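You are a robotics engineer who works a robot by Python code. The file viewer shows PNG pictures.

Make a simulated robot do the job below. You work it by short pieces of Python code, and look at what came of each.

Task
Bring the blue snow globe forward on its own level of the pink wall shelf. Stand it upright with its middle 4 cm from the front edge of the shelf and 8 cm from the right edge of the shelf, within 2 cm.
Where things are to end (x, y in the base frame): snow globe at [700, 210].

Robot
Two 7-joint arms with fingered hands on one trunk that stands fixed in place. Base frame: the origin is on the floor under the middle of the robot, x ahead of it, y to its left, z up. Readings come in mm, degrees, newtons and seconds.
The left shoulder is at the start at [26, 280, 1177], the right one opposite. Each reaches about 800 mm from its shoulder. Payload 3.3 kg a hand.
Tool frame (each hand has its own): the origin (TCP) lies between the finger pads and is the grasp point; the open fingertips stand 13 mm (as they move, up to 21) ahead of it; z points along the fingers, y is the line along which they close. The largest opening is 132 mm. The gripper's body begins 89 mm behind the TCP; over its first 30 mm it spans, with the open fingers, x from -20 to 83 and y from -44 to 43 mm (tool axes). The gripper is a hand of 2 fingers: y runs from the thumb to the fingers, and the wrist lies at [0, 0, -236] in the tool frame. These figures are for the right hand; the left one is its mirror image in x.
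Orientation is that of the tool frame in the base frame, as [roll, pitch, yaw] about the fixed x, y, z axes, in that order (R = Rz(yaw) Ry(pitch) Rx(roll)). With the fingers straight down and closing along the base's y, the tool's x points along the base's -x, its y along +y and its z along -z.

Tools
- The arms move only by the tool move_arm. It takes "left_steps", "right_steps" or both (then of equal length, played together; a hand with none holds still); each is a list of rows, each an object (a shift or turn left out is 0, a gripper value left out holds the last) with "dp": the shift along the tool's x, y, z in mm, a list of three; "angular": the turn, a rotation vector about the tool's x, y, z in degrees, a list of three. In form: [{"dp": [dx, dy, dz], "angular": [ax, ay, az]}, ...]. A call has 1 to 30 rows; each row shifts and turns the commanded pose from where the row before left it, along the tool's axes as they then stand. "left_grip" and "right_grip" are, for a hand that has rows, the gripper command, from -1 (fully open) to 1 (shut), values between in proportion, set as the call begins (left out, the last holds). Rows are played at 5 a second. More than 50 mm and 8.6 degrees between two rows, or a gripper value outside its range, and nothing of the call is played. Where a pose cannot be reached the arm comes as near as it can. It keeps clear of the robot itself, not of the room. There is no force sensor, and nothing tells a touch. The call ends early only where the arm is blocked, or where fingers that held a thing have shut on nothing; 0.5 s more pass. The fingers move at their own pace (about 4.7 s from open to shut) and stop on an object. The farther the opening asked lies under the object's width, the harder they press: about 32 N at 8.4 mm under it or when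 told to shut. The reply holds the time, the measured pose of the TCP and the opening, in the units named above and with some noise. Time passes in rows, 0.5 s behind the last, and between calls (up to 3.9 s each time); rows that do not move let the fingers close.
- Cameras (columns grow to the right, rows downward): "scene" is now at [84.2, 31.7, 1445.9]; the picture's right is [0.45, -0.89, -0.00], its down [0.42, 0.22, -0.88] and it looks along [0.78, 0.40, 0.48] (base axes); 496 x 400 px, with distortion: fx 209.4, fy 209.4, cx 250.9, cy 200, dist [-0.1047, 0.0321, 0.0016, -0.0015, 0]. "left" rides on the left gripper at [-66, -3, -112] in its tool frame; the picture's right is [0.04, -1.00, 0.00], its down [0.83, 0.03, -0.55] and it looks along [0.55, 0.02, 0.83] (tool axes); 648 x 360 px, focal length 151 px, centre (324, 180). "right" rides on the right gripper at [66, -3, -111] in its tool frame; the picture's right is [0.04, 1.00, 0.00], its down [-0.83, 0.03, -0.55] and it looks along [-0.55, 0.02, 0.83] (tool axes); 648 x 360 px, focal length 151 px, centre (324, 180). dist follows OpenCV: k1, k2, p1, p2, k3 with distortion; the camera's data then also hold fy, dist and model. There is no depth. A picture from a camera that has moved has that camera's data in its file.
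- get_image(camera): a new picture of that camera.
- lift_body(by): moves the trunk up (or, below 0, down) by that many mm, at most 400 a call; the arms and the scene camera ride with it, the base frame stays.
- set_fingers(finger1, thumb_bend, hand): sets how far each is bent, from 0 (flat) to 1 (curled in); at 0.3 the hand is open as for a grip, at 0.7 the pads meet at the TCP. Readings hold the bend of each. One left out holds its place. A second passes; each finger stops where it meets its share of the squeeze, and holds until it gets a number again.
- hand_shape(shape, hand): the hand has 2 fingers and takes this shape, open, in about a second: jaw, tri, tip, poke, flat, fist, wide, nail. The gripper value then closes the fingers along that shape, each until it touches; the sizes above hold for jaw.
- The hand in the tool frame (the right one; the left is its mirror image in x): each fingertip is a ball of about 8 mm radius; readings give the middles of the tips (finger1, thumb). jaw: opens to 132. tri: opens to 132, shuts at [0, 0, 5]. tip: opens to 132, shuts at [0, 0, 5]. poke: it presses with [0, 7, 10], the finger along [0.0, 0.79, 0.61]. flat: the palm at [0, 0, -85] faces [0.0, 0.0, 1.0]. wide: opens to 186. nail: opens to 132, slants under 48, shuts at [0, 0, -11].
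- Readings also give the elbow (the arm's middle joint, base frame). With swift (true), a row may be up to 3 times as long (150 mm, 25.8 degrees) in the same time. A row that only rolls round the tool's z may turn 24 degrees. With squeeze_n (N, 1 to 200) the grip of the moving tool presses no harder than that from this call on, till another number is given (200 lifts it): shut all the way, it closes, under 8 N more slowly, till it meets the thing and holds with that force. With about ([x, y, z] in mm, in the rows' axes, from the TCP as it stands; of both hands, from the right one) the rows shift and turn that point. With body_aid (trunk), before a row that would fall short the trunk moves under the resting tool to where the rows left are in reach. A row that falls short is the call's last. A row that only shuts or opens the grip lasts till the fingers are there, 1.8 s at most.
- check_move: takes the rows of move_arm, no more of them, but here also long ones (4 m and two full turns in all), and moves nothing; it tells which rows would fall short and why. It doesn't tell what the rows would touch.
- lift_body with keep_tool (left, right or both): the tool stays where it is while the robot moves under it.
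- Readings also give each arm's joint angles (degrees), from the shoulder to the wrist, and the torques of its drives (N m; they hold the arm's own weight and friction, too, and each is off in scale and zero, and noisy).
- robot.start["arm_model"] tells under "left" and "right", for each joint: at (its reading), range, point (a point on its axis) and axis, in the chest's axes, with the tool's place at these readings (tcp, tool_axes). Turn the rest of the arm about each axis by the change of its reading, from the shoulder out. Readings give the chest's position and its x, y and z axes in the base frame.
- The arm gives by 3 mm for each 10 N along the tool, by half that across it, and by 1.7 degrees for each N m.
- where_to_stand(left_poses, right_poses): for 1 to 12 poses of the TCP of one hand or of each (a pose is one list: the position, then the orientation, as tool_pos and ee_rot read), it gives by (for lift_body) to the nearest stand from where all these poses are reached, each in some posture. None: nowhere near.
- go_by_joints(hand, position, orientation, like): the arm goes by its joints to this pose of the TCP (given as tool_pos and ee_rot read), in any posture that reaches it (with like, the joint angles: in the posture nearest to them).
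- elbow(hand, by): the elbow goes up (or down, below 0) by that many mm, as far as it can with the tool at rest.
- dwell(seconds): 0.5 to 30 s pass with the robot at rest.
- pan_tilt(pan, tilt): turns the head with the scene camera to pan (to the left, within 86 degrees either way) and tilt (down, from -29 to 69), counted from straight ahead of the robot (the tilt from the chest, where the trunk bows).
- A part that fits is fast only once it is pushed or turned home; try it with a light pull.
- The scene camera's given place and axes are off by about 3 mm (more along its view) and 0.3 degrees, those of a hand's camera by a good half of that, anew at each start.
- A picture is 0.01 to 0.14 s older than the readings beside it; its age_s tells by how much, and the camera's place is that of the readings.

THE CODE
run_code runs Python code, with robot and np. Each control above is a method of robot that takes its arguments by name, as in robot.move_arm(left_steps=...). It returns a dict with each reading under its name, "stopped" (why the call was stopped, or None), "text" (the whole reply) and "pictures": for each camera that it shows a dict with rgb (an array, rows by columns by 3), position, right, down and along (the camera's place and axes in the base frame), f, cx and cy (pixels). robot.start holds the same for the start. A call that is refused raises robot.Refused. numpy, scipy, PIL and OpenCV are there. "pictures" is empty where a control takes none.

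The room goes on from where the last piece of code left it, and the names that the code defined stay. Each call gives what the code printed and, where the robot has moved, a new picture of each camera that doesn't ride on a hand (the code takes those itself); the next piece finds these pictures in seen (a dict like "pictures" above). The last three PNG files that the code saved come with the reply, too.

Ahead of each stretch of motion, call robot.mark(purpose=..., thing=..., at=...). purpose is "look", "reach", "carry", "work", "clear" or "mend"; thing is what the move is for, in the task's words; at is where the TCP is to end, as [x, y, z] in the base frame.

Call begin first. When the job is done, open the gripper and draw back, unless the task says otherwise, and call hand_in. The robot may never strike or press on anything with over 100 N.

Request:
begin()

```text
The code runs in /workdir/runs/start0.
clock: 0.0
left_tool_pos: [357.7, 280.4, 1085.5]
left_ee_rot: [-179.9, 0.0, 179.9]
left_opening: 132.0
left_shape: jaw
left_bend: [0.3, 0.3]
left_fingertips: [[0.4, 73.6, 4.4], [0.2, -74.8, 4.2]]
left_joint angles: [-35.7, 146.3, 62.5, 106.2, -83.7, 41.5, -115.8]
left_joint torques: [10.51, 1.72, 4.18, -4.42, -0.09, -0.15, -0.02]
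left_elbow: [191.1, 423.1, 1369.8]
right_tool_pos: [358.3, -280.2, 1084.8]
right_ee_rot: [-180.0, -0.1, 180.0]
right_opening: 132.0
right_shape: jaw
right_bend: [0.3, 0.3]
right_fingertips: [[-0.4, 74.1, 4.7], [0.1, -73.9, 5.3]]
right_joint angles: [144.6, 33.7, -118.1, 106.0, -83.7, 41.6, 63.6]
right_joint torques: [14.62, -1.62, 3.29, -4.42, 0.02, -0.28, -0.01]
right_elbow: [191.6, -419.9, 1371.3]
trunk travel left (down, up): [-458.0, 303.0]
chest position: [9.9, 0.9, 1177.1]
chest axes: [[0.9994, -0.0003, -0.034], [0.0003, 1.0, 0.0], [0.034, 0.0, 0.9994]]
head pan, tilt: [26.9, -28.6]
at 0 s; pictures: scene
```

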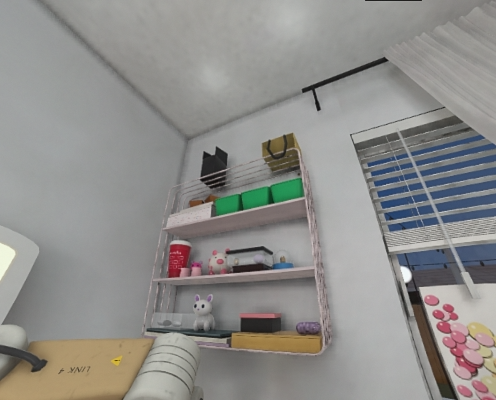

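```python
from PIL import Image
import cv2, json
s=robot.start
print({k:(v if k not in('pictures',) else None) for k,v in s.items()})
p=s['pictures']['scene']
print({k:v for k,v in p.items() if k!='rgb'})
im=Image.fromarray(p['rgb'])
im.crop((130,130,350,370)).resize((1100,1200),Image.BICUBIC).save('a.png')
```

```text
{'stopped': None, 'text': 'clock: 0.0\nleft_tool_pos: [357.7, 280.4, 1085.5]\nleft_ee_rot: [-179.9, 0.0, 179.9]\nleft_opening: 132.0\nleft_shape: jaw\nleft_bend: [0.3, 0.3]\nleft_fingertips: [[0.4, 73.6, 4.4], [0.2, -74.8, 4.2]]\nleft_joint angles: [-35.7, 146.3, 62.5, 106.2, -83.7, 41.5, -115.8]\nleft_joint torques: [10.51, 1.72, 4.18, -4.42, -0.09, -0.15, -0.02]\nleft_elbow: [191.1, 423.1, 1369.8]\nright_tool_pos: [358.3, -280.2, 1084.8]\nright_ee_rot: [-180.0, -0.1, 180.0]\nright_opening: 132.0\nright_shape: jaw\nright_bend: [0.3, 0.3]\nright_fingertips: [[-0.4, 74.1, 4.7], [0.1, -73.9, 5.3]]\nright_joint angles: [144.6, 33.7, -118.1, 106.0, -83.7, 41.6, 63.6]\nright_joint torques: [14.62, -1.62, 3.29, -4.42, 0.02, -0.28, -0.01]\nright_elbow: [191.6, -419.9, 1371.3]\ntrunk travel left (down, up): [-458.0, 303.0]\nchest position: [9.9, 0.9, 1177.1]\nchest axes: [[0.9994, -0.0003, -0.034], [0.0003, 1.0, 0.0], [0.034, 0.0, 0.9994]]\nhead pan, tilt: [26.9, -28.6]', 'clock': 0.0, 'left_tool_pos': [357.7, 280.4, 1085.5], 'left_ee_rot': [-179.9, 0.0, 179.9], 'left_opening': 132.0, 'left_shape': 'jaw', 'left_bend': [0.3, 0.3], 'left_fingertips': [[0.4, 73.6, 4.4], [0.2, -74.8, 4.2]], 'left_joint angles': [-35.7, 146.3, 62.5, 106.2, -83.7, 41.5, -115.8], 'left_joint torques': [10.51, 1.72, 4.18, -4.42, -0.09, -0.15, -0.02], 'left_elbow': [191.1, 423.1, 1369.8], 'right_tool_pos': [358.3, -280.2, 1084.8], 'right_ee_rot': [-180.0, -0.1, 180.0], 'right_opening': 132.0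, 'right_shape': 'jaw', 'right_bend': [0.3, 0.3], 'right_fingertips': [[-0.4, 74.1, 4.7], [0.1, -73.9, 5.3]], 'right_joint angles': [144.6, 33.7, -118.1, 106.0, -83.7, 41.6, 63.6], 'right_joint torques': [14.62, -1.62, 3.29, -4.42, 0.02, -0.28, -0.01], 'right_elbow': [191.6, -419.9, 1371.3], 'trunk travel left (down, up)': [-458.0, 303.0], 'chest position': [9.9, 0.9, 1177.1], 'chest axes': [[0.9994, -0.0003, -0.034], [0.0003, 1.0, 0.0], [0.034, 0.0, 0.9994]], 'head pan, tilt': [26.9, -28.6], 'pictures': None, 'arm_model': {'left': {'at': [-35.68, 146.33, 62.48, 106.21, -83.71, 41.55, -115.77], 'range': [[-66.0, 170.0], [-23.0, 147.0], [-147.0, 147.0], [2.0, 144.0], [-84.0, 84.0], [-115.0, 115.0], [-172.0, 172.0]], 'point': [[16.0, 214.2, 0.9], [16.0, 280.2, 0.9], [58.2, 328.7, 60.1], [175.4, 420.8, 202.0], [292.9, 259.0, 209.1], [337.1, 279.4, 157.7], [339.2, 279.3, 102.7]], 'axis': [[0.0, -1.0, 0.0], [0.8143, 0.0, -0.5805], [-0.4831, -0.5544, -0.6777], [0.5735, 0.3845, -0.7234], [-0.6486, -0.3263, -0.6877], [-0.4346, 0.9005, -0.0173], [-0.0375, 0.0011, 0.9993]], 'slides': [False, False, False, False, False, False, False], 'tcp': [346.0, 279.1, -78.5], 'tool_axes': [[-0.9993, -0.0002, -0.0375], [-0.0002, 1.0, -0.0011], [0.0375, -0.0011, -0.9993]]}, 'right': {'at': [144.59, 33.75, -118.12, 105.97, -83.71, 41.64, 63.58], 'range': [[-66.0, 170.0], [-23.0, 147.0], [-147.0, 147.0], [2.0, 144.0], [-84.0, 84.0], [-115.0, 115.0], [-172.0, 172.0]], 'point': [[16.0, -214.2, 0.9], [16.0, -280.2, 0.9], [57.9, -328.8, 60.2], [174.6, -421.2, 202.3], [293.8, -260.8, 209.2], [337.8, -281.7, 157.9], [339.8, -281.7, 102.9]], 'axis': [[0.0, -1.0, 0.0], [0.8169, 0.0, -0.5767], [0.4796, -0.5555, 0.6793], [-0.5695, 0.3918, 0.7226], [0.6448, -0.3323, 0.6884], [0.4444, 0.8957, 0.0161], [0.0364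, -0.0001, -0.9993]], 'slides': [False, False, False, False, False, False, False], 'tcp': [346.4, -281.7, -78.3], 'tool_axes': [[-0.9993, -0.0003, -0.0364], [-0.0003, 1.0, -0.0001], [0.0364, -0.0001, -0.9993]]}}}
{'position': array([  84.2,   31.7, 1445.9]), 'right': array([ 0.4522, -0.8919, -0.0015]), 'down': array([ 0.4247,  0.2168, -0.879 ]), 'along': array([0.7843, 0.3968, 0.4768]), 'f': 209.4, 'cx': 250.9, 'cy': 200.0, 'fy': 209.4, 'dist': array([-0.1047,  0.0321,  0.0016, -0.0015,  0.    ]), 'model': 'radial', 'age_s': 0.045}
at 0 s; pictures: a.png
```

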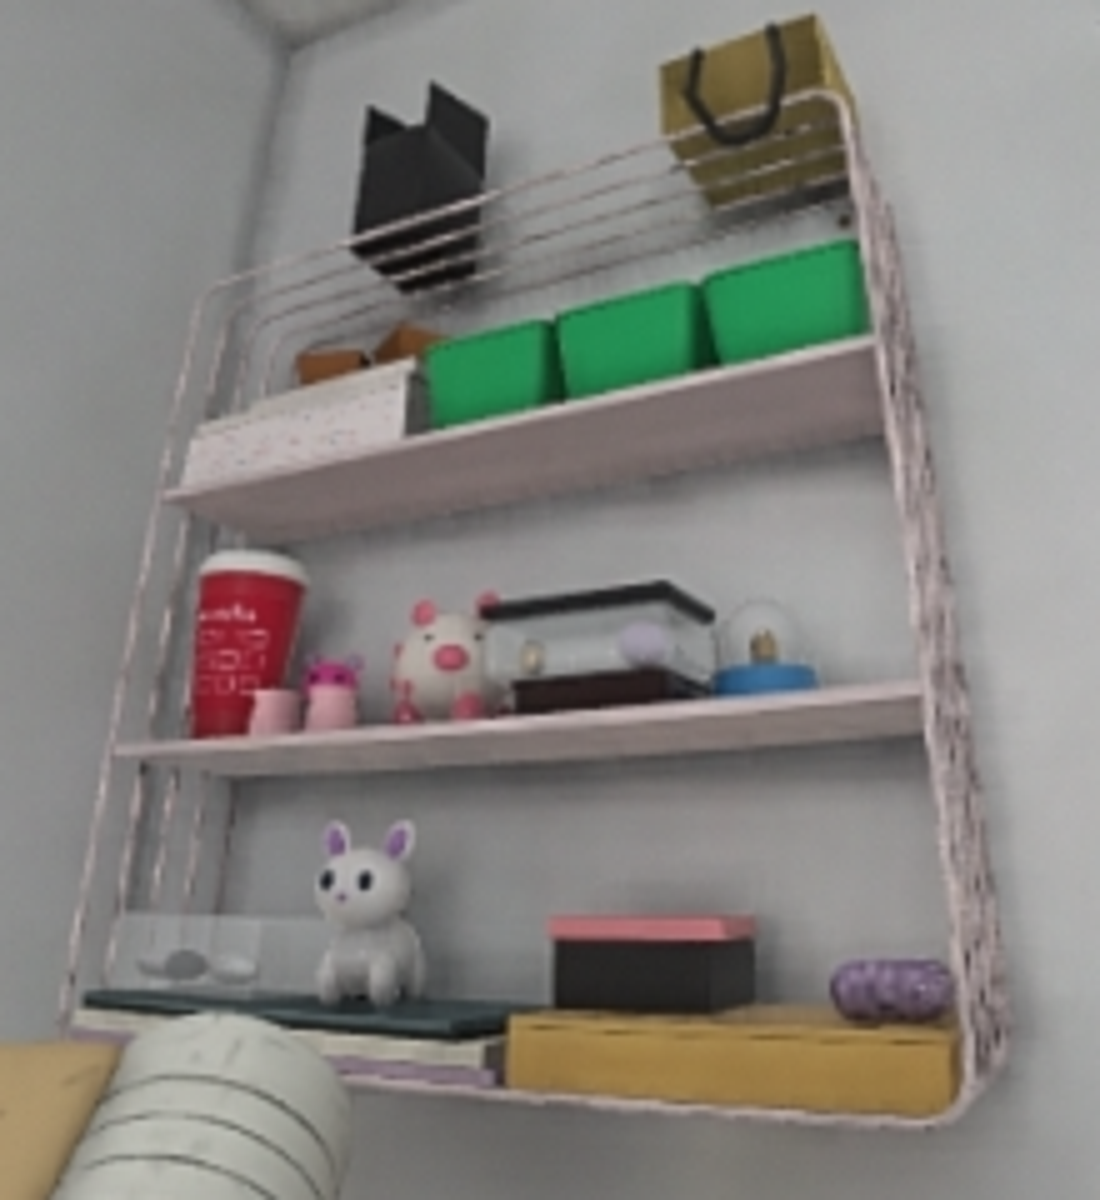

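```python
from scipy.spatial.transform import Rotation as Rot
def ray(p,u,v):
    if p.get('dist') is not None:
        K=np.array([[p['f'],0,p['cx']],[0,p.get('fy',p['f']),p['cy']],[0,0,1.]])
        x,y=cv2.undistortPointsIter(np.array([[[u,v]]],float),K,np.array(p['dist']),None,None,(3,100,1e-9))[0,0]
    else:
        x,y=(u-p['cx'])/p['f'],(v-p['cy'])/p['f']
    d=x*np.array(p['right'])+y*np.array(p['down'])+np.array(p['along'])
    return np.array(p['position'],float),d/np.linalg.norm(d)
def proj(p,P):
    P=np.atleast_2d(np.array(P,float))-np.array(p['position'])
    X=P@np.array(p['right']);Y=P@np.array(p['down']);Z=P@np.array(p['along'])
    x=X/Z;y=Y/Z
    if p.get('dist') is not None:
        k1,k2,p1,p2,k3=p['dist'];r2=x*x+y*y;g=1+k1*r2+k2*r2**2+k3*r2**3
        x,y=x*g+2*p1*x*y+p2*(r2+2*x*x),y*g+p1*(r2+2*y*y)+2*p2*x*y
    return np.stack([p['f']*x+p['cx'],p.get('fy',p['f'])*y+p['cy']],1)
def hit(p,u,v,ax,val):
    o,d=ray(p,u,v);return o+d*(val-o[ax])/d[ax]
p0=p
def c(u,v): return 130+(u+.5)/5-.5,130+(v+.5)/5-.5
for n,uv in dict(fr=(922,682),fl=(115,745),upfr=(875,340),upfl=(165,497),botr=(950,1120),botl=(65,1040)).items():
    print(n,hit(p0,*c(*uv),0,660).round())
for x in (740,760,780,800):
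    print(x,[hit(p0,*c(*uv),0,x).round() for uv in [(762,598),(765,665),(716,680),(817,680)]])
for cam in('left','right'):
    r=robot.get_image(camera=cam); Image.fromarray(r['pictures'][cam]['rgb']).save(cam+'.png')
```

```text
fr [ 660.  136. 1551.]
fl [ 660.  752. 1554.]
upfr [ 660.  137. 1759.]
upfl [ 660.  749. 1759.]
botr [ 660.  147. 1352.]
botl [ 660.  749. 1353.]
740 [array([ 740.,  248., 1631.]), array([ 740.,  249., 1587.]), array([ 740.,  283., 1581.]), array([ 740.,  216., 1574.])]
760 [array([ 760.,  255., 1636.]), array([ 760.,  256., 1591.]), array([ 760.,  291., 1585.]), array([ 760.,  221., 1578.])]
780 [array([ 780.,  261., 1642.]), array([ 780.,  262., 1595.]), array([ 780.,  299., 1589.]), array([ 780.,  227., 1582.])]
800 [array([ 800.,  268., 1648.]), array([ 800.,  269., 1600.]), array([ 800.,  306., 1593.]), array([ 800.,  232., 1586.])]
at 0 s; pictures: left.png, right.png
```

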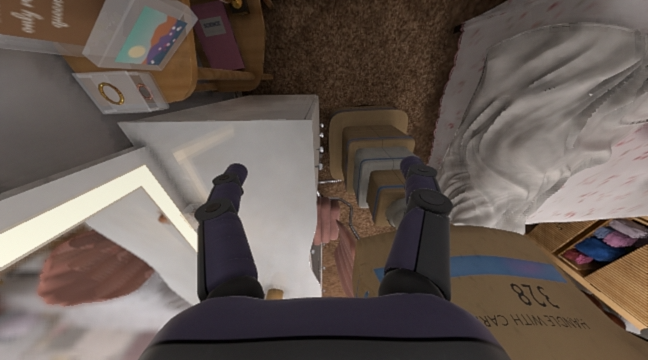

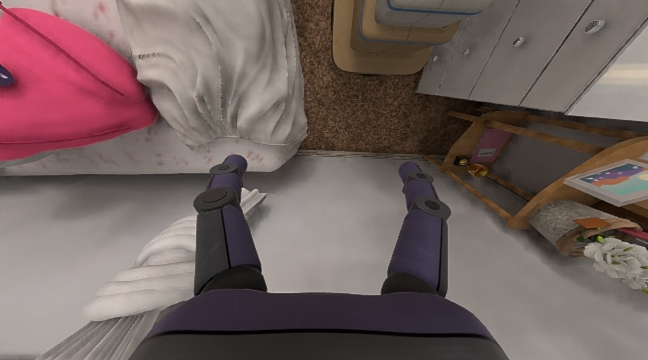

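```python
def R_of(pitch_down=0,yaw=0):
    # left hand, fingers forward, camera on top
    R=np.array([[0,0,1],[0,1,0],[-1,0,0.]])
    return Rot.from_euler('z',yaw,degrees=True).as_matrix()@Rot.from_euler('y',pitch_down,degrees=True).as_matrix()@R
def eul(R): return Rot.from_matrix(R).as_euler('xyz',degrees=True).round(2).tolist()
for pd in (5,15,25):
    e=eul(R_of(pd))
    print(pd,e,robot.where_to_stand(left_poses=[[560,250,1600]+e,[760,255,1585]+e,[700,210,1585]+e])['text'])
print(ray(p0,36,252),ray(p0,2,315))
```

```text
5 [180.0, 85.0, 180.0] by: 300.0
15 [180.0, 75.0, 180.0] by: None
25 [180.0, 65.0, 180.0] by: None
(array([  84.2,   31.7, 1445.9]), array([0.26047813, 0.95203398, 0.16056911])) (array([  84.2,   31.7, 1445.9]), array([ 0.26312787,  0.96447885, -0.02332946]))
at 0 s; pictures: scene
```

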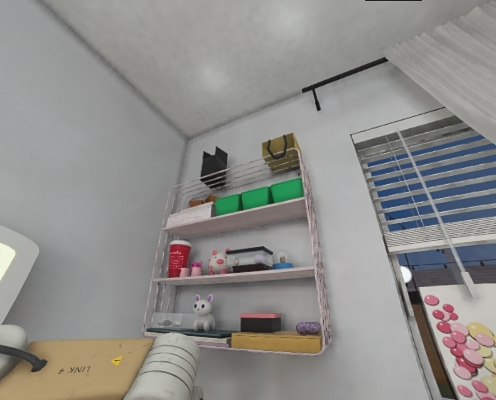

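```python
for pd in (-10,-5,0.5,5,10,15):
    e=eul(R_of(pd))
    print(pd,[(P,robot.where_to_stand(left_poses=[P+e])['by']) for P in ([520,260,1600],[600,250,1600],[700,210,1585],[740,250,1585],[760,255,1585],[780,260,1585])])
```

```text
-10 [([520, 260, 1600], 100.0), ([600, 250, 1600], 100.0), ([700, 210, 1585], 300.0), ([740, 250, 1585], 300.0), ([760, 255, 1585], 300.0), ([780, 260, 1585], 300.0)]
-5 [([520, 260, 1600], 100.0), ([600, 250, 1600], 200.0), ([700, 210, 1585], 300.0), ([740, 250, 1585], 300.0), ([760, 255, 1585], 300.0), ([780, 260, 1585], 300.0)]
0.5 [([520, 260, 1600], 100.0), ([600, 250, 1600], 200.0), ([700, 210, 1585], 300.0), ([740, 250, 1585], 300.0), ([760, 255, 1585], 300.0), ([780, 260, 1585], None)]
5 [([520, 260, 1600], 100.0), ([600, 250, 1600], 200.0), ([700, 210, 1585], 300.0), ([740, 250, 1585], 300.0), ([760, 255, 1585], 300.0), ([780, 260, 1585], None)]
10 [([520, 260, 1600], 100.0), ([600, 250, 1600], 200.0), ([700, 210, 1585], 300.0), ([740, 250, 1585], 300.0), ([760, 255, 1585], 300.0), ([780, 260, 1585], None)]
15 [([520, 260, 1600], 200.0), ([600, 250, 1600], 200.0), ([700, 210, 1585], 300.0), ([740, 250, 1585], 300.0), ([760, 255, 1585], None), ([780, 260, 1585], None)]
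at 0 s; pictures: scene
```

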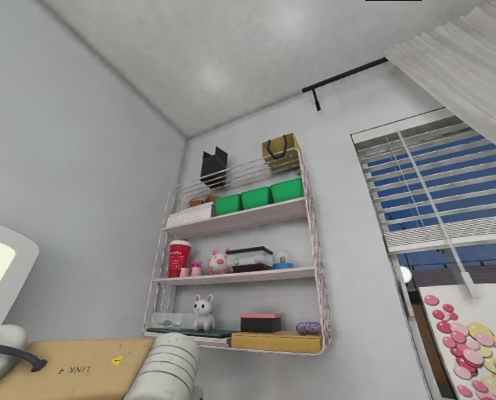

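```python
def avg(cam,n=8):
    ps=[robot.get_image(camera=cam)['pictures'][cam] for _ in range(n)]
    q=dict(ps[-1]); q['rgb']=np.mean([a['rgb'].astype(float) for a in ps],0).round().astype(np.uint8)
    for k in('position','right','down','along'): q[k]=np.mean([a[k] for a in ps],0)
    return q
p0=avg('scene',5)
robot.mark(purpose='reach',thing='blue snow globe',at=[358,280,1385])
r=robot.lift_body(by=300); print(r['text'])
robot.mark(purpose='look',thing='blue snow globe',at=[358,280,1385])
r=robot.pan_tilt(pan=20,tilt=12); print(r['text'])
p1=avg('scene',5); print({k:v for k,v in p1.items() if k!='rgb'})
def crop(p,box,sc,name):
    Image.fromarray(p['rgb']).crop(box).resize(((box[2]-box[0])*sc,(box[3]-box[1])*sc),Image.BICUBIC).save(name)
crop(p1,(110,130,330,290),6,'a.png')
```

```text
clock: 4.2
left_tool_pos: [356.6, 281.3, 1384.3]
left_ee_rot: [-179.8, 0.1, -180.0]
left_opening: 132.0
left_shape: jaw
left_bend: [0.3, 0.3]
left_fingertips: [[0.4, 73.6, 4.4], [0.2, -74.8, 4.2]]
left_joint angles: [-37.8, 146.4, 62.0, 105.0, -83.7, 41.2, -117.0]
left_joint torques: [11.04, 2.23, 4.07, -4.66, -0.18, -0.06, -0.05]
left_elbow: [186.4, 417.3, 1674.3]
right_tool_pos: [357.7, -279.9, 1384.3]
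right_ee_rot: [-180.0, -0.1, 180.0]
right_opening: 132.0
right_shape: jaw
right_bend: [0.3, 0.3]
right_fingertips: [[-0.4, 74.1, 4.7], [0.1, -73.9, 5.3]]
right_joint angles: [142.0, 32.9, -118.4, 104.3, -83.6, 41.4, 62.8]
right_joint torques: [15.54, -1.81, 3.28, -4.7, -0.05, -0.18, -0.06]
right_elbow: [189.9, -414.4, 1674.5]
trunk travel left (down, up): [-758.0, 3.0]
chest position: [4.4, -0.0, 1477.3]
chest axes: [[1.0, 0.0, -0.0028], [0.0, 1.0, 0.0], [0.0028, 0.0, 1.0]]
head pan, tilt: [26.9, -28.6]
clock: 5.6
left_tool_pos: [356.3, 281.8, 1385.4]
left_ee_rot: [-179.8, 0.1, -180.0]
left_opening: 132.0
left_shape: jaw
left_bend: [0.3, 0.3]
left_fingertips: [[0.4, 73.6, 4.4], [0.2, -74.8, 4.2]]
left_joint angles: [-37.7, 146.4, 62.0, 105.0, -83.8, 41.2, -117.0]
left_joint torques: [10.64, 1.95, 4.18, -4.56, -0.1, -0.16, -0.02]
left_elbow: [186.4, 417.3, 1674.3]
right_tool_pos: [358.2, -280.2, 1384.0]
right_ee_rot: [-180.0, -0.1, 180.0]
right_opening: 132.0
right_shape: jaw
right_bend: [0.3, 0.3]
right_fingertips: [[-0.4, 74.1, 4.7], [0.1, -73.9, 5.3]]
right_joint angles: [142.1, 32.8, -118.4, 104.3, -83.7, 41.5, 62.7]
right_joint torques: [14.89, -1.64, 3.28, -4.49, 0.03, -0.27, -0.01]
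right_elbow: [189.9, -414.4, 1674.5]
trunk travel left (down, up): [-758.0, 3.0]
chest position: [4.4, -0.0, 1477.3]
chest axes: [[1.0, 0.0, -0.0028], [0.0, 1.0, 0.0], [0.0028, 0.0, 1.0]]
head pan, tilt: [20.0, 11.9]
{'position': array([ 102.9,   32. , 1687. ]), 'right': array([ 0.3427, -0.9394, -0.0011]), 'down': array([-0.197 , -0.0708, -0.9778]), 'along': array([ 0.9185,  0.3353, -0.2094]), 'f': 209.4, 'cx': 250.9, 'cy': 200.0, 'fy': 209.4, 'dist': array([-0.1047,  0.0321,  0.0016, -0.0015,  0.    ]), 'model': 'radial', 'age_s': 0.027}
at 6 s; pictures: scene, a.png
```

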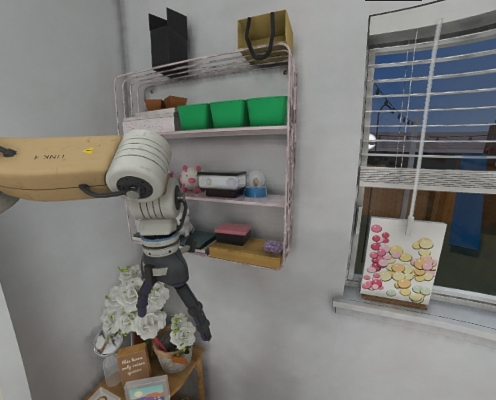

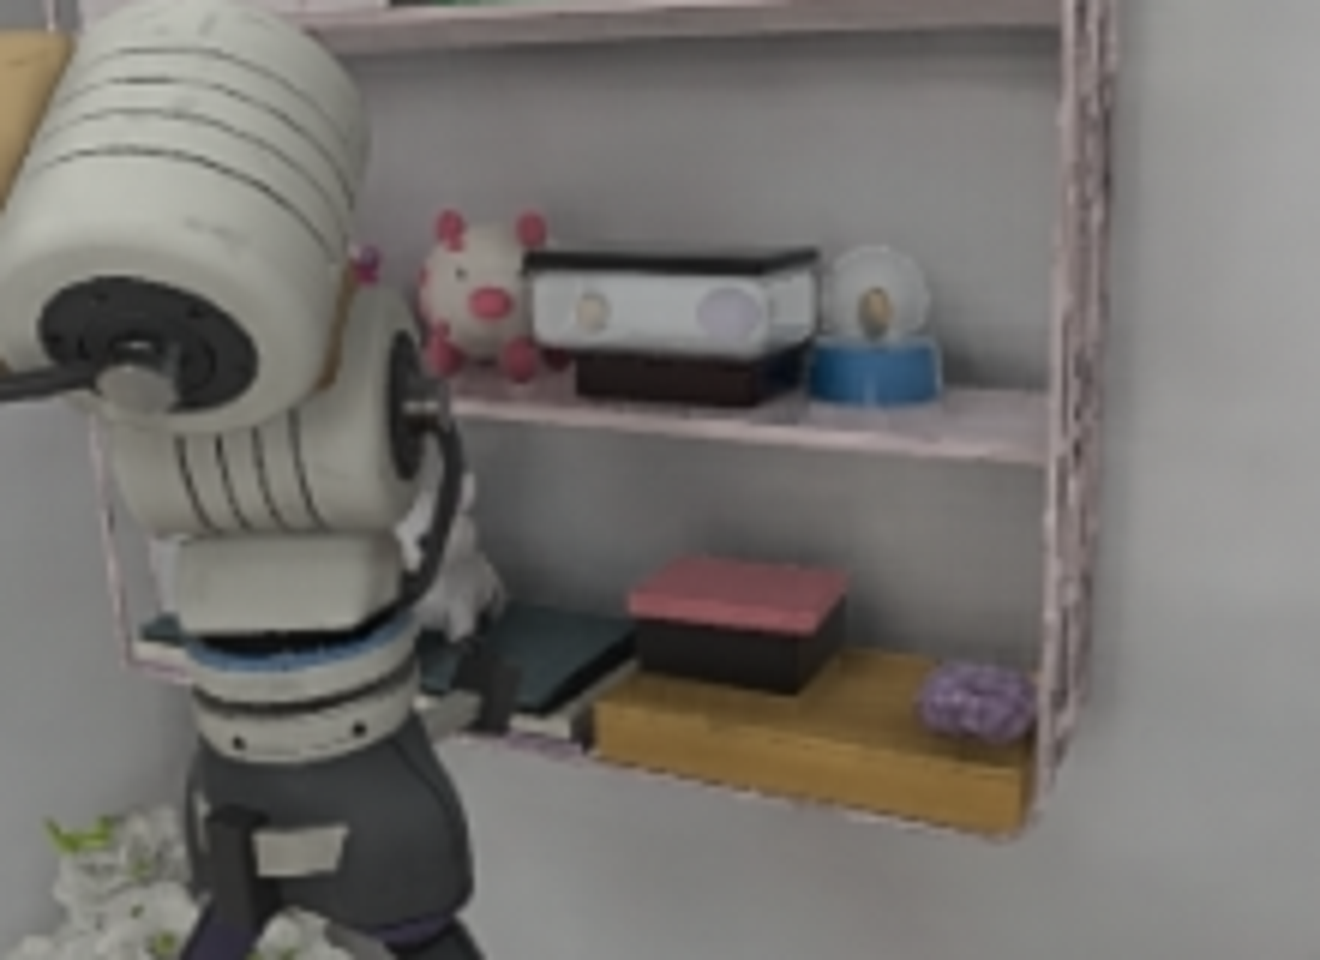

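```python
from PIL import ImageDraw
def cropg(p,box,sc,name,step=10,pts=None,gain=1):
    im=Image.fromarray(np.clip(p['rgb'].astype(float)*gain,0,255).astype(np.uint8)).crop(box).resize(((box[2]-box[0])*sc,(box[3]-box[1])*sc),Image.BICUBIC)
    d=ImageDraw.Draw(im)
    for u in range((box[0]//step+1)*step,box[2],step):
        x=(u-box[0]+.5)*sc; d.line([x,0,x,10],fill='yellow'); d.text((x+2,10),str(u),fill='yellow')
    for v in range((box[1]//step+1)*step,box[3],step):
        y=(v-box[1]+.5)*sc; d.line([0,y,10,y],fill='yellow'); d.text((12,y-4),str(v),fill='yellow')
    if pts is not None:
        for u,v in pts:
            x=(u-box[0]+.5)*sc;y=(v-box[1]+.5)*sc; d.ellipse([x-1.5,y-1.5,x+1.5,y+1.5],fill='red')
    im.save(name)
cropg(p0,(220,230,330,290),12,'a.png')
cropg(p1,(190,155,300,215),12,'b.png')
```

```text
at 6 s; pictures: a.png, b.png
```

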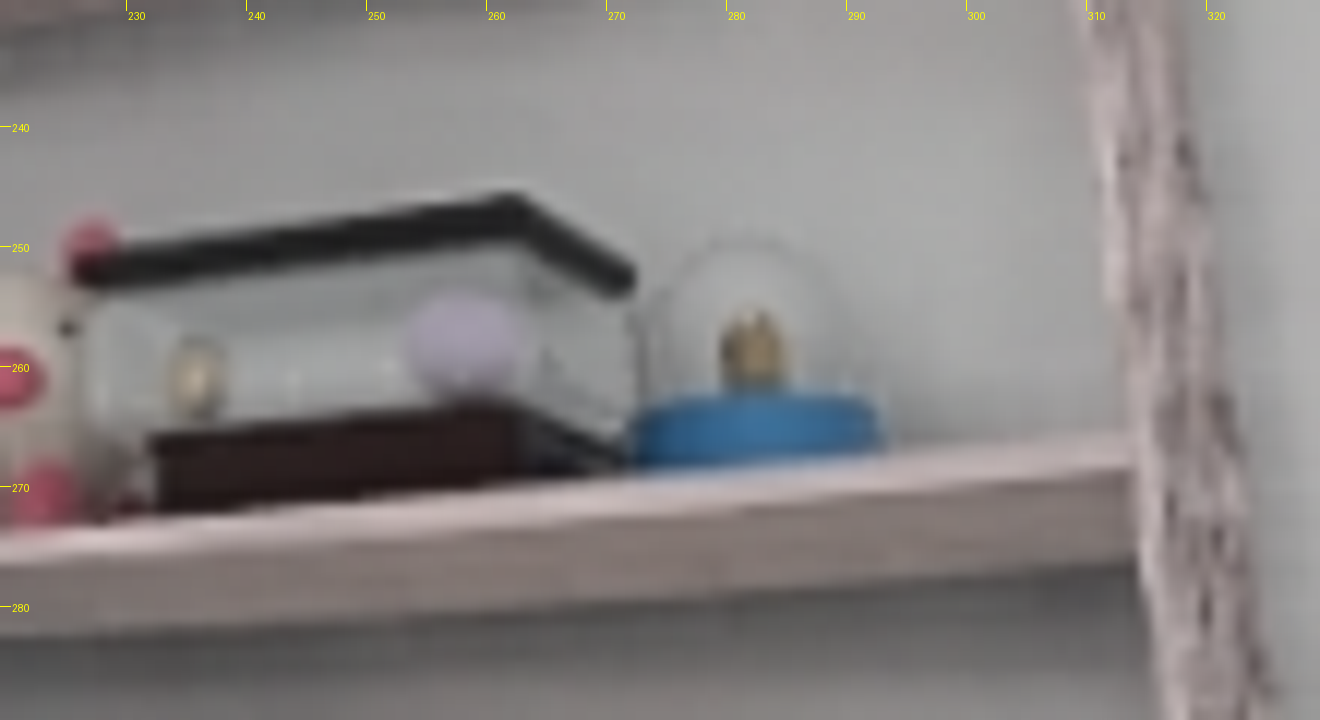

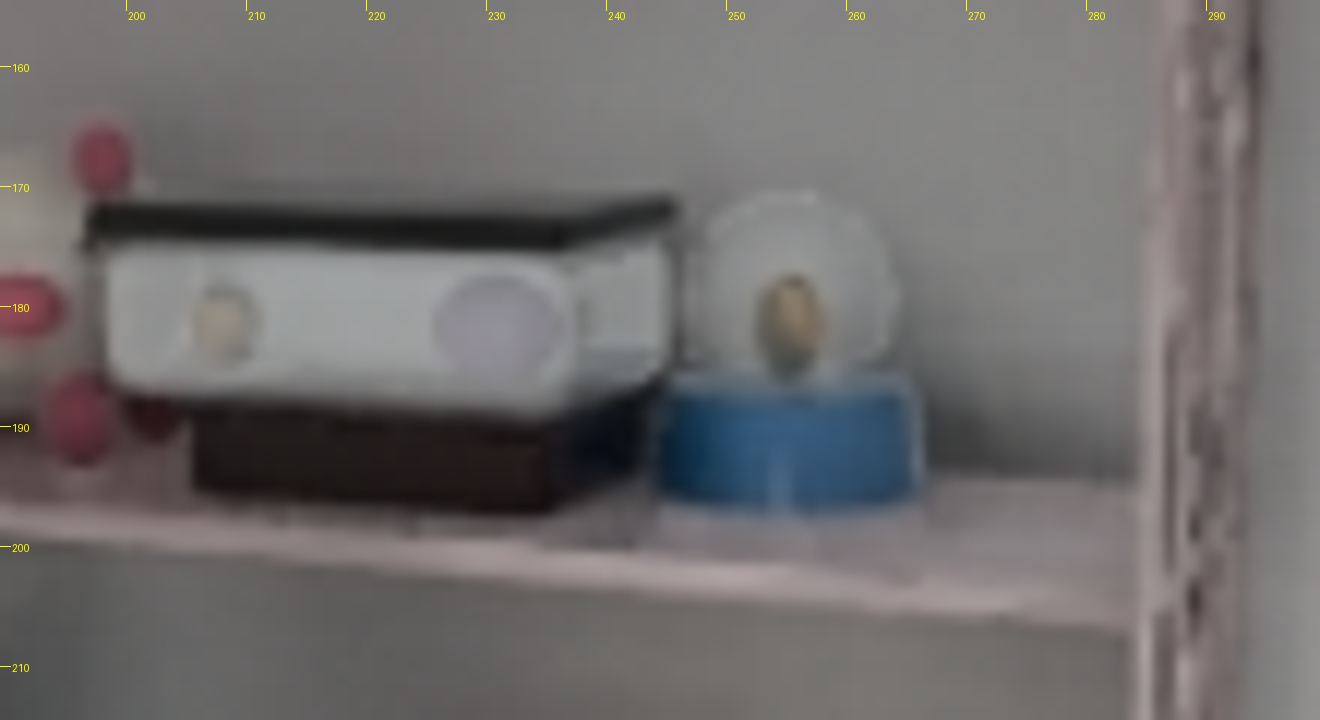

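```python
def tri(rs):
    A=np.zeros((3,3));b=np.zeros(3)
    for o,d in rs:
        M=np.eye(3)-np.outer(d,d);A+=M;b+=M@o
    P=np.linalg.solve(A,b)
    return P,[round(float(np.linalg.norm(np.cross(P-o,d))),1) for o,d in rs]
def px(box,sc,x,y): return box[0]+x/sc-.5,box[1]+y/sc-.5
A0=lambda x,y:ray(p0,*px((220,230),12,x,y)); A1=lambda x,y:ray(p1,*px((190,155),12,x,y))
F=dict(fig=((754,355),(791,323)),sph=((752,330),(791,296)),lidFR=((517,195),(565,222)),lidBR=((636,268),(678,199)),lidFL=((72,257),(88,208)),
 ear=((92,240),(103,160)),purple=((465,345),(496,328)),shelfFRbot=((1135,466),(1135,628)),darkFRtop=((520,400),(550,420)),baseTopFront=((760,395),(785,392)),nose=((10,377),(20,305)))
for k,(a,b) in F.items():
    P,e=tri([A0(*a),A1(*b)]);print(k,P.round(1),e)
for z in (1548,1552,1556):
    print(z,[hit(p1,*px((190,155),12,*q),2,z).round() for q in [(790,516),(655,495),(925,497),(1130,482),(950,474),(1130,600),(600,558),(20,508),(548,515),(640,472)]])
```

```text
fig [ 756.8  254.8 1602.1] [0.1, 0.1]
sph [ 758.1  255.3 1609.4] [0.1, 0.1]
lidFR [ 685.   292.3 1634.5] [1.6, 1.6]
lidBR [ 769.9  293.4 1634.4] [0.3, 0.3]
lidFL [ 686.   434.4 1635. ] [0.7, 0.7]
ear [ 708.7  443.5 1646.6] [0.1, 0.1]
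purple [ 711.4  322.6 1603.2] [0.3, 0.3]
shelfFRbot [ 665.7  138.3 1546.4] [0.6, 0.6]
darkFRtop [ 692.2  298.3 1582.4] [0.4, 0.4]
baseTopFront [ 734.6  247.7 1586.3] [1.1, 1.1]
nose [ 698.4  464.9 1605.9] [1.4, 1.4]
1548 [array([ 755.,  254., 1548.]), array([ 771.,  301., 1548.]), array([ 795.,  226., 1548.]), array([ 839.,  175., 1548.]), array([ 833.,  229., 1548.]), array([ 686.,  144., 1548.]), array([ 687.,  283., 1548.]), array([ 692.,  466., 1548.]), array([ 734.,  319., 1548.]), array([ 804.,  320., 1548.])]
1552 [array([ 737.,  248., 1552.]), array([ 752.,  294., 1552.]), array([ 775.,  221., 1552.]), array([ 818.,  171., 1552.]), array([ 812.,  224., 1552.]), array([ 670.,  141., 1552.]), array([ 670.,  276., 1552.]), array([ 675.,  454., 1552.]), array([ 716.,  310., 1552.]), array([ 784.,  311., 1552.])]
1556 [array([ 718.,  242., 1556.]), array([ 733.,  286., 1556.]), array([ 755.,  215., 1556.]), array([ 797.,  167., 1556.]), array([ 791.,  218., 1556.]), array([ 653.,  138., 1556.]), array([ 653.,  268., 1556.]), array([ 659.,  441., 1556.]), array([ 697.,  302., 1556.]), array([ 764.,  303., 1556.])]
at 6 s; pictures: none, as the robot has not moved
```

```python
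AM=robot.start['arm_model']['left']
def fk(q,chest=None):
    T=np.eye(4);pts=[]
    for i in range(7):
        a=np.array(AM['axis'][i]);a/=np.linalg.norm(a);pt=np.array(AM['point'][i])
        pts.append(T[:3,:3]@pt+T[:3,3])
        Rr=Rot.from_rotvec(a*np.radians(q[i]-AM['at'][i])).as_matrix()
        M=np.eye(4);M[:3,:3]=Rr;M[:3,3]=pt-Rr@pt;T=T@M
    P=T[:3,:3]@np.array(AM['tcp'])+T[:3,3];Rt=T[:3,:3]@np.array(AM['tool_axes'])
    C=np.array(r['chest axes']).T;o=np.array(r['chest position'])
    return C@P+o,C@Rt,[C@x+o for x in pts]
print(fk(r['left_joint angles'])[:2])
for e in (2,10,20,30,40,60):
    q=list(r['left_joint angles']);q[3]=e;_,_,pts=fk(q);print(e,np.linalg.norm(pts[5]-pts[1]),pts[1])
def R_of(pd=0,yaw=0,roll=0):
    R=np.array([[0,0,1],[0,1,0],[-1,0,0.]])
    return Rot.from_euler('xyz',[roll,pd,yaw],degrees=True).as_matrix()@R
import warnings;warnings.simplefilter('ignore')
for pd in (0.5,5,10):
    print(pd,[(yaw,roll,robot.where_to_stand(left_poses=[[755,254,1610]+eul(R_of(pd,yaw,roll))])['by']) for yaw in (0,10,15,20,25) for roll in (0,30)])
cropg(p1,(110,230,230,350),9,'a.png',gain=1.6)
```

```text
(array([ 352.39281149,  281.41447769, 1387.66992644]), array([[-9.97762178e-01, -3.25167863e-04, -6.69713174e-02],
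       [-1.32599682e-04,  9.99994508e-01, -3.48973816e-03],
       [ 6.69719276e-02, -3.48251177e-03, -9.97756711e-01]]))
2 502.77944137637166 [  20.40252  280.2     1478.1552 ]
10 504.93749452264416 [  20.40252  280.2     1478.1552 ]
20 504.341160505922 [  20.40252  280.2     1478.1552 ]
30 500.09127137544357 [  20.40252  280.2     1478.1552 ]
40 492.224942671226 [  20.40252  280.2     1478.1552 ]
60 465.9518444810607 [  20.40252  280.2     1478.1552 ]
0.5 [(0, 0, 0.0), (0, 30, 0.0), (10, 0, 0.0), (10, 30, 0.0), (15, 0, 0.0), (15, 30, 0.0), (20, 0, None), (20, 30, None), (25, 0, None), (25, 30, None)]
5 [(0, 0, 0.0), (0, 30, 0.0), (10, 0, 0.0), (10, 30, 0.0), (15, 0, None), (15, 30, None), (20, 0, None), (20, 30, None), (25, 0, None), (25, 30, None)]
10 [(0, 0, 0.0), (0, 30, 0.0), (10, 0, None), (10, 30, None), (15, 0, None), (15, 30, None), (20, 0, None), (20, 30, None), (25, 0, None), (25, 30, None)]
at 6 s; pictures: scene, a.png
```

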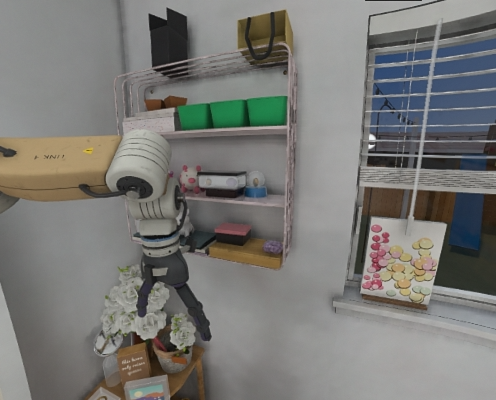

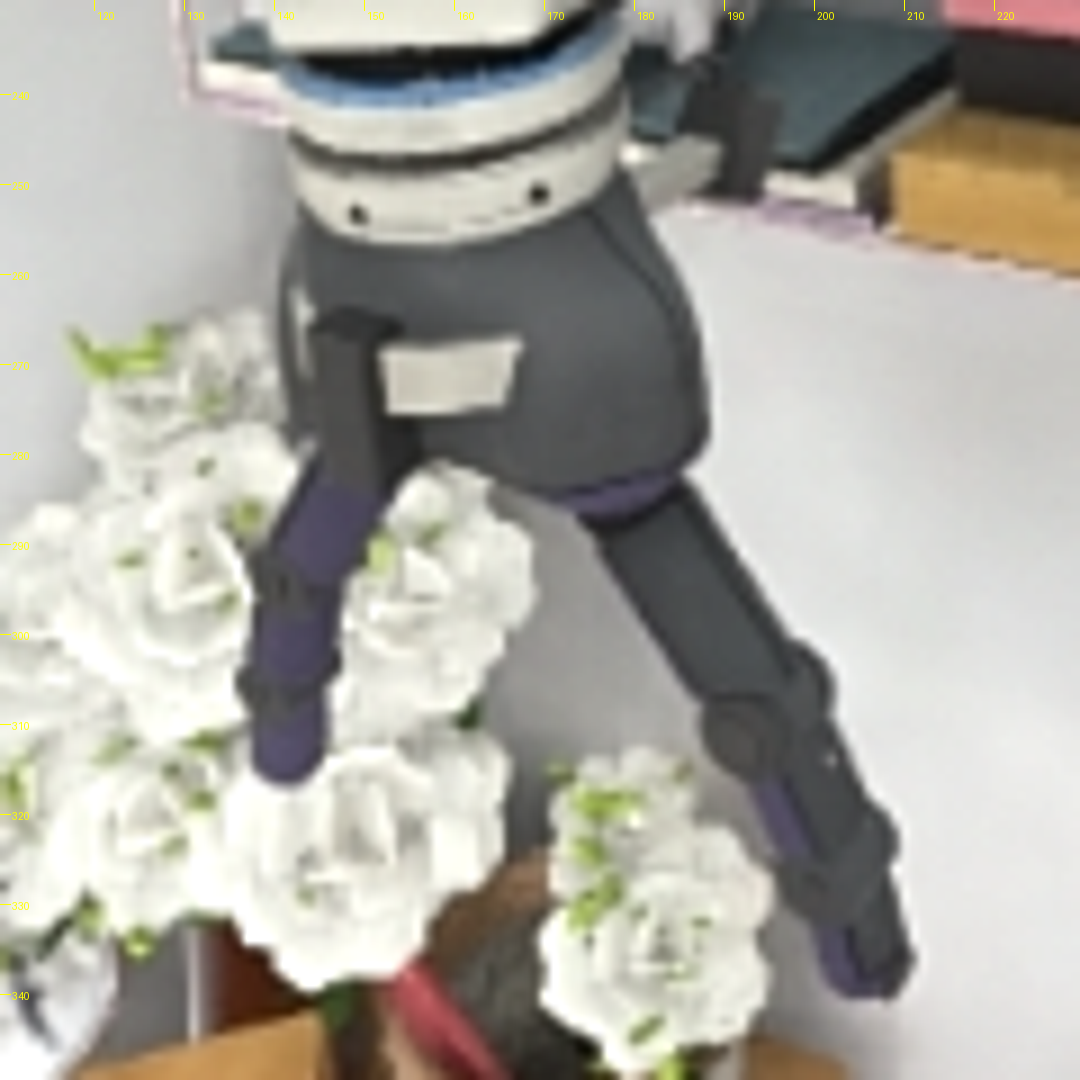

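```python
from scipy.spatial.transform import Slerp
def pose(r): return np.array(r['left_tool_pos'],float),Rot.from_euler('xyz',r['left_ee_rot'],degrees=True).as_matrix()
def rows_from(P,R,poses):
    rows=[]
    for P2,R2 in poses:
        rows.append(dict(dp=(R.T@(P2-P)).round(3).tolist(),angular=Rot.from_matrix(R.T@R2).as_rotvec(degrees=True).round(3).tolist()))
        P,R=P2,R2
    return rows
def ease(n,k=0.6):
    t=np.arange(1,n+1)/n; return (1-k)*t+k*(3*t*t-2*t**3)
def line(P,R,P2,R2,n,back=0,k=0.6):
    sl=Slerp([0,1],Rot.from_matrix([R,R2]));W=P-back*R[:,2];W2=np.array(P2)-back*R2[:,2];out=[]
    for t in ease(n,k):
        Rt=sl(min(t,1)).as_matrix();out.append((W+(W2-W)*t+back*Rt[:,2],Rt))
    return out
def state(n=6):
    rs=[robot.get_image(camera='left') for _ in range(n)]
    P=np.mean([pose(a)[0] for a in rs],0);R=Rot.from_matrix([pose(a)[1] for a in rs]).mean().as_matrix()
    return P,R
try:
    Pc,Rc=state()
except Exception as ex:
    print(ex);Pc,Rc=pose(r)
print(Pc,Rc)
path=line(Pc,Rc,np.array([595,255,1618.]),R_of(0,0,0),16,back=236)
print(np.array([a for a,_ in path]).round())
rows=rows_from(Pc,Rc,path)
print(robot.check_move(left_steps=rows)['text'])
path2=path+[(np.array([755,254,1610.]),R_of(0,10,30)),(np.array([700,210,1610.]),R_of(0,10,30))]
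print(robot.check_move(left_steps=rows_from(Pc,Rc,path2))['text'])
```

```text
'left_tool_pos'
[ 356.3  281.8 1385.4] [[-9.99998477e-01  6.09233293e-06  1.74531773e-03]
 [-1.22464447e-16  9.99993908e-01 -3.49065142e-03]
 [-1.74532837e-03 -3.49064610e-03 -9.99992385e-01]]
[[ 368.  281. 1386.]
 [ 385.  280. 1387.]
 [ 405.  278. 1390.]
 [ 428.  277. 1396.]
 [ 452.  275. 1405.]
 [ 477.  273. 1417.]
 [ 502.  271. 1433.]
 [ 524.  268. 1453.]
 [ 544.  266. 1475.]
 [ 561.  264. 1499.]
 [ 574.  262. 1524.]
 [ 584.  260. 1548.]
 [ 590.  259. 1571.]
 [ 593.  257. 1590.]
 [ 595.  256. 1606.]
 [ 595.  255. 1618.]]
every row is in reach
left fingertips at the last pose, as now bent (base frame): [[597.0, 328.0, 1621.0], [597.0, 179.0, 1621.0]]
left hand would fall short: row 17, 18 (row 17: joint 1, 2 at its end (1 is at the shoulder); short by 82.0 mm and 16.0 degrees; another posture of the arm reaches the last pose; with body_aid the robot looks for a place from which the rows are in reach)
left fingertips at the last pose, as now bent (base frame): [[690.0, 273.0, 1651.0], [713.0, 146.0, 1576.0]]
at 6 s; pictures: scene
```

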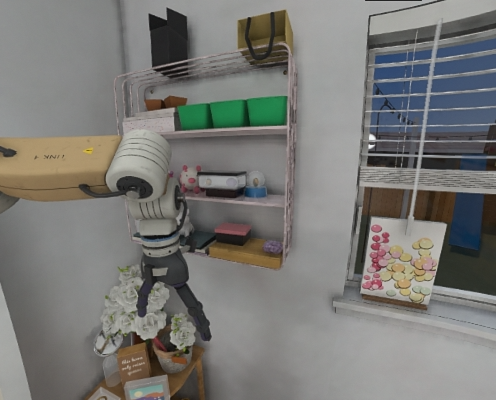

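```python
from scipy.optimize import least_squares
lo,hi=np.array(AM['range']).T
def ik(P,R,q0,w=0.02):
    def f(q):
        p,Rt,_=fk(q);return np.r_[p-P,Rot.from_matrix(Rt.T@R).as_rotvec(degrees=True)*4,w*(q-q0)]
    s=least_squares(f,np.clip(q0,lo+1,hi-1),bounds=(lo,hi));return s.x,np.linalg.norm(s.fun[:6])
rng=np.random.default_rng(0)
for P,R in (([755,254,1610.],R_of(0,10,30)),([595,255,1618.],R_of(0,0,0))):
    sols=[]
    for i in range(30):
        q,e=ik(np.array(P),R,rng.uniform(lo,hi),0.002)
        if e<3: sols.append((q.round().tolist(),round(e,1),fk(q)[2][3].round().tolist()))
    for s_ in sorted(sols):print(s_)
    print()
old=np.array(Image.open('left.png'))
l1=avg('left',3);Image.fromarray(l1['rgb']).resize((1296,720),Image.BICUBIC).save('a.png');Image.fromarray(old).resize((1296,720),Image.BICUBIC).save('b.png')
print({k:v for k,v in l1.items() if k!='rgb'})
```

```text
([76.0, -8.0, -4.0, 56.0, 22.0, -37.0, 48.0], np.float64(0.0), [307.0, 236.0, 1437.0])
([78.0, 5.0, -28.0, 57.0, 14.0, -44.0, 78.0], np.float64(0.0), [311.0, 290.0, 1442.0])
([79.0, 7.0, -32.0, 57.0, 13.0, -45.0, 83.0], np.float64(0.0), [311.0, 299.0, 1446.0])
([80.0, -21.0, 23.0, 56.0, 23.0, -28.0, 19.0], np.float64(0.0), [297.0, 186.0, 1456.0])
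([81.0, -23.0, 28.0, 56.0, 23.0, -27.0, 14.0], np.float64(0.0), [294.0, 179.0, 1462.0])
([81.0, -23.0, 28.0, 56.0, 23.0, -27.0, 14.0], np.float64(0.0), [294.0, 179.0, 1462.0])
([81.0, -23.0, 28.0, 56.0, 23.0, -27.0, 14.0], np.float64(0.0), [294.0, 179.0, 1462.0])
([84.0, 13.0, -46.0, 58.0, 5.0, -47.0, 104.0], np.float64(0.0), [309.0, 328.0, 1466.0])
([89.0, 17.0, -57.0, 58.0, -1.0, -47.0, 119.0], np.float64(0.0), [306.0, 344.0, 1486.0])
([96.0, 20.0, -72.0, 58.0, -8.0, -46.0, 137.0], np.float64(0.0), [301.0, 355.0, 1515.0])
([101.0, 21.0, -82.0, 57.0, -13.0, -45.0, 150.0], np.float64(0.0), [296.0, 358.0, 1537.0])
([118.0, 16.0, -117.0, 56.0, -22.0, -36.0, -172.0], np.float64(0.0), [281.0, 336.0, 1600.0])
([118.0, 16.0, -117.0, 56.0, -22.0, -36.0, -172.0], np.float64(0.0), [281.0, 336.0, 1600.0])
([118.0, 16.0, -117.0, 56.0, -22.0, -36.0, -172.0], np.float64(0.0), [281.0, 336.0, 1600.0])
([125.0, -23.0, 147.0, 57.0, -5.0, -13.0, -80.0], np.float64(2.7), [257.0, 181.0, 1618.0])
([125.0, -23.0, 147.0, 57.0, -5.0, -13.0, -80.0], np.float64(2.7), [257.0, 181.0, 1618.0])
([125.0, -23.0, 147.0, 57.0, -5.0, -13.0, -80.0], np.float64(2.7), [257.0, 181.0, 1618.0])

([-39.0, 142.0, 58.0, 111.0, -37.0, -51.0, -123.0], np.float64(0.0), [187.0, 441.0, 1657.0])
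([-33.0, 147.0, 47.0, 111.0, -33.0, -49.0, -116.0], np.float64(0.0), [175.0, 422.0, 1683.0])
([-33.0, 147.0, 47.0, 111.0, -33.0, -49.0, -116.0], np.float64(0.0), [175.0, 422.0, 1683.0])
([-33.0, 147.0, 47.0, 111.0, -33.0, -49.0, -116.0], np.float64(0.0), [175.0, 422.0, 1683.0])
([58.0, -3.0, -10.0, 111.0, 30.0, -74.0, 67.0], np.float64(0.0), [282.0, 261.0, 1349.0])
([58.0, 4.0, -12.0, 112.0, 15.0, -75.0, 87.0], np.float64(0.0), [281.0, 294.0, 1346.0])
([58.0, 8.0, -12.0, 112.0, 1.0, -75.0, 103.0], np.float64(0.0), [280.0, 317.0, 1349.0])
([58.0, 9.0, -12.0, 112.0, -1.0, -75.0, 106.0], np.float64(0.0), [280.0, 321.0, 1350.0])
([59.0, -9.0, -7.0, 110.0, 39.0, -72.0, 53.0], np.float64(0.0), [282.0, 232.0, 1355.0])
([60.0, 13.0, -12.0, 112.0, -14.0, -75.0, 121.0], np.float64(0.0), [280.0, 341.0, 1358.0])
([63.0, -23.0, 4.0, 110.0, 50.0, -67.0, 26.0], np.float64(0.0), [273.0, 168.0, 1381.0])
([65.0, 22.0, -17.0, 111.0, -36.0, -73.0, 150.0], np.float64(0.0), [279.0, 382.0, 1388.0])
([72.0, 30.0, -26.0, 110.0, -47.0, -70.0, 172.0], np.float64(0.0), [274.0, 417.0, 1425.0])
([72.0, 30.0, -26.0, 110.0, -47.0, -70.0, 172.0], np.float64(0.0), [274.0, 417.0, 1425.0])
([72.0, 30.0, -26.0, 110.0, -47.0, -70.0, 172.0], np.float64(0.0), [274.0, 417.0, 1425.0])
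([124.0, 44.0, -98.0, 110.0, -44.0, -55.0, -136.0], np.float64(0.0), [212.0, 464.0, 1601.0])
([143.0, 36.0, -127.0, 111.0, -35.0, -50.0, -120.0], np.float64(0.0), [182.0, 434.0, 1668.0])
([145.0, 35.0, -130.0, 111.0, -34.0, -49.0, -118.0], np.float64(0.0), [179.0, 429.0, 1674.0])

{'position': array([ 421. ,  280.1, 1497.6]), 'right': array([-0.0408, -0.9991,  0.0035]), 'down': array([-0.8352,  0.0361,  0.5488]), 'along': array([-0.5484,  0.0195, -0.836 ]), 'f': 151.4, 'cx': 324.0, 'cy': 180.0, 'age_s': 0.044}
at 6 s; pictures: a.png, b.png
```

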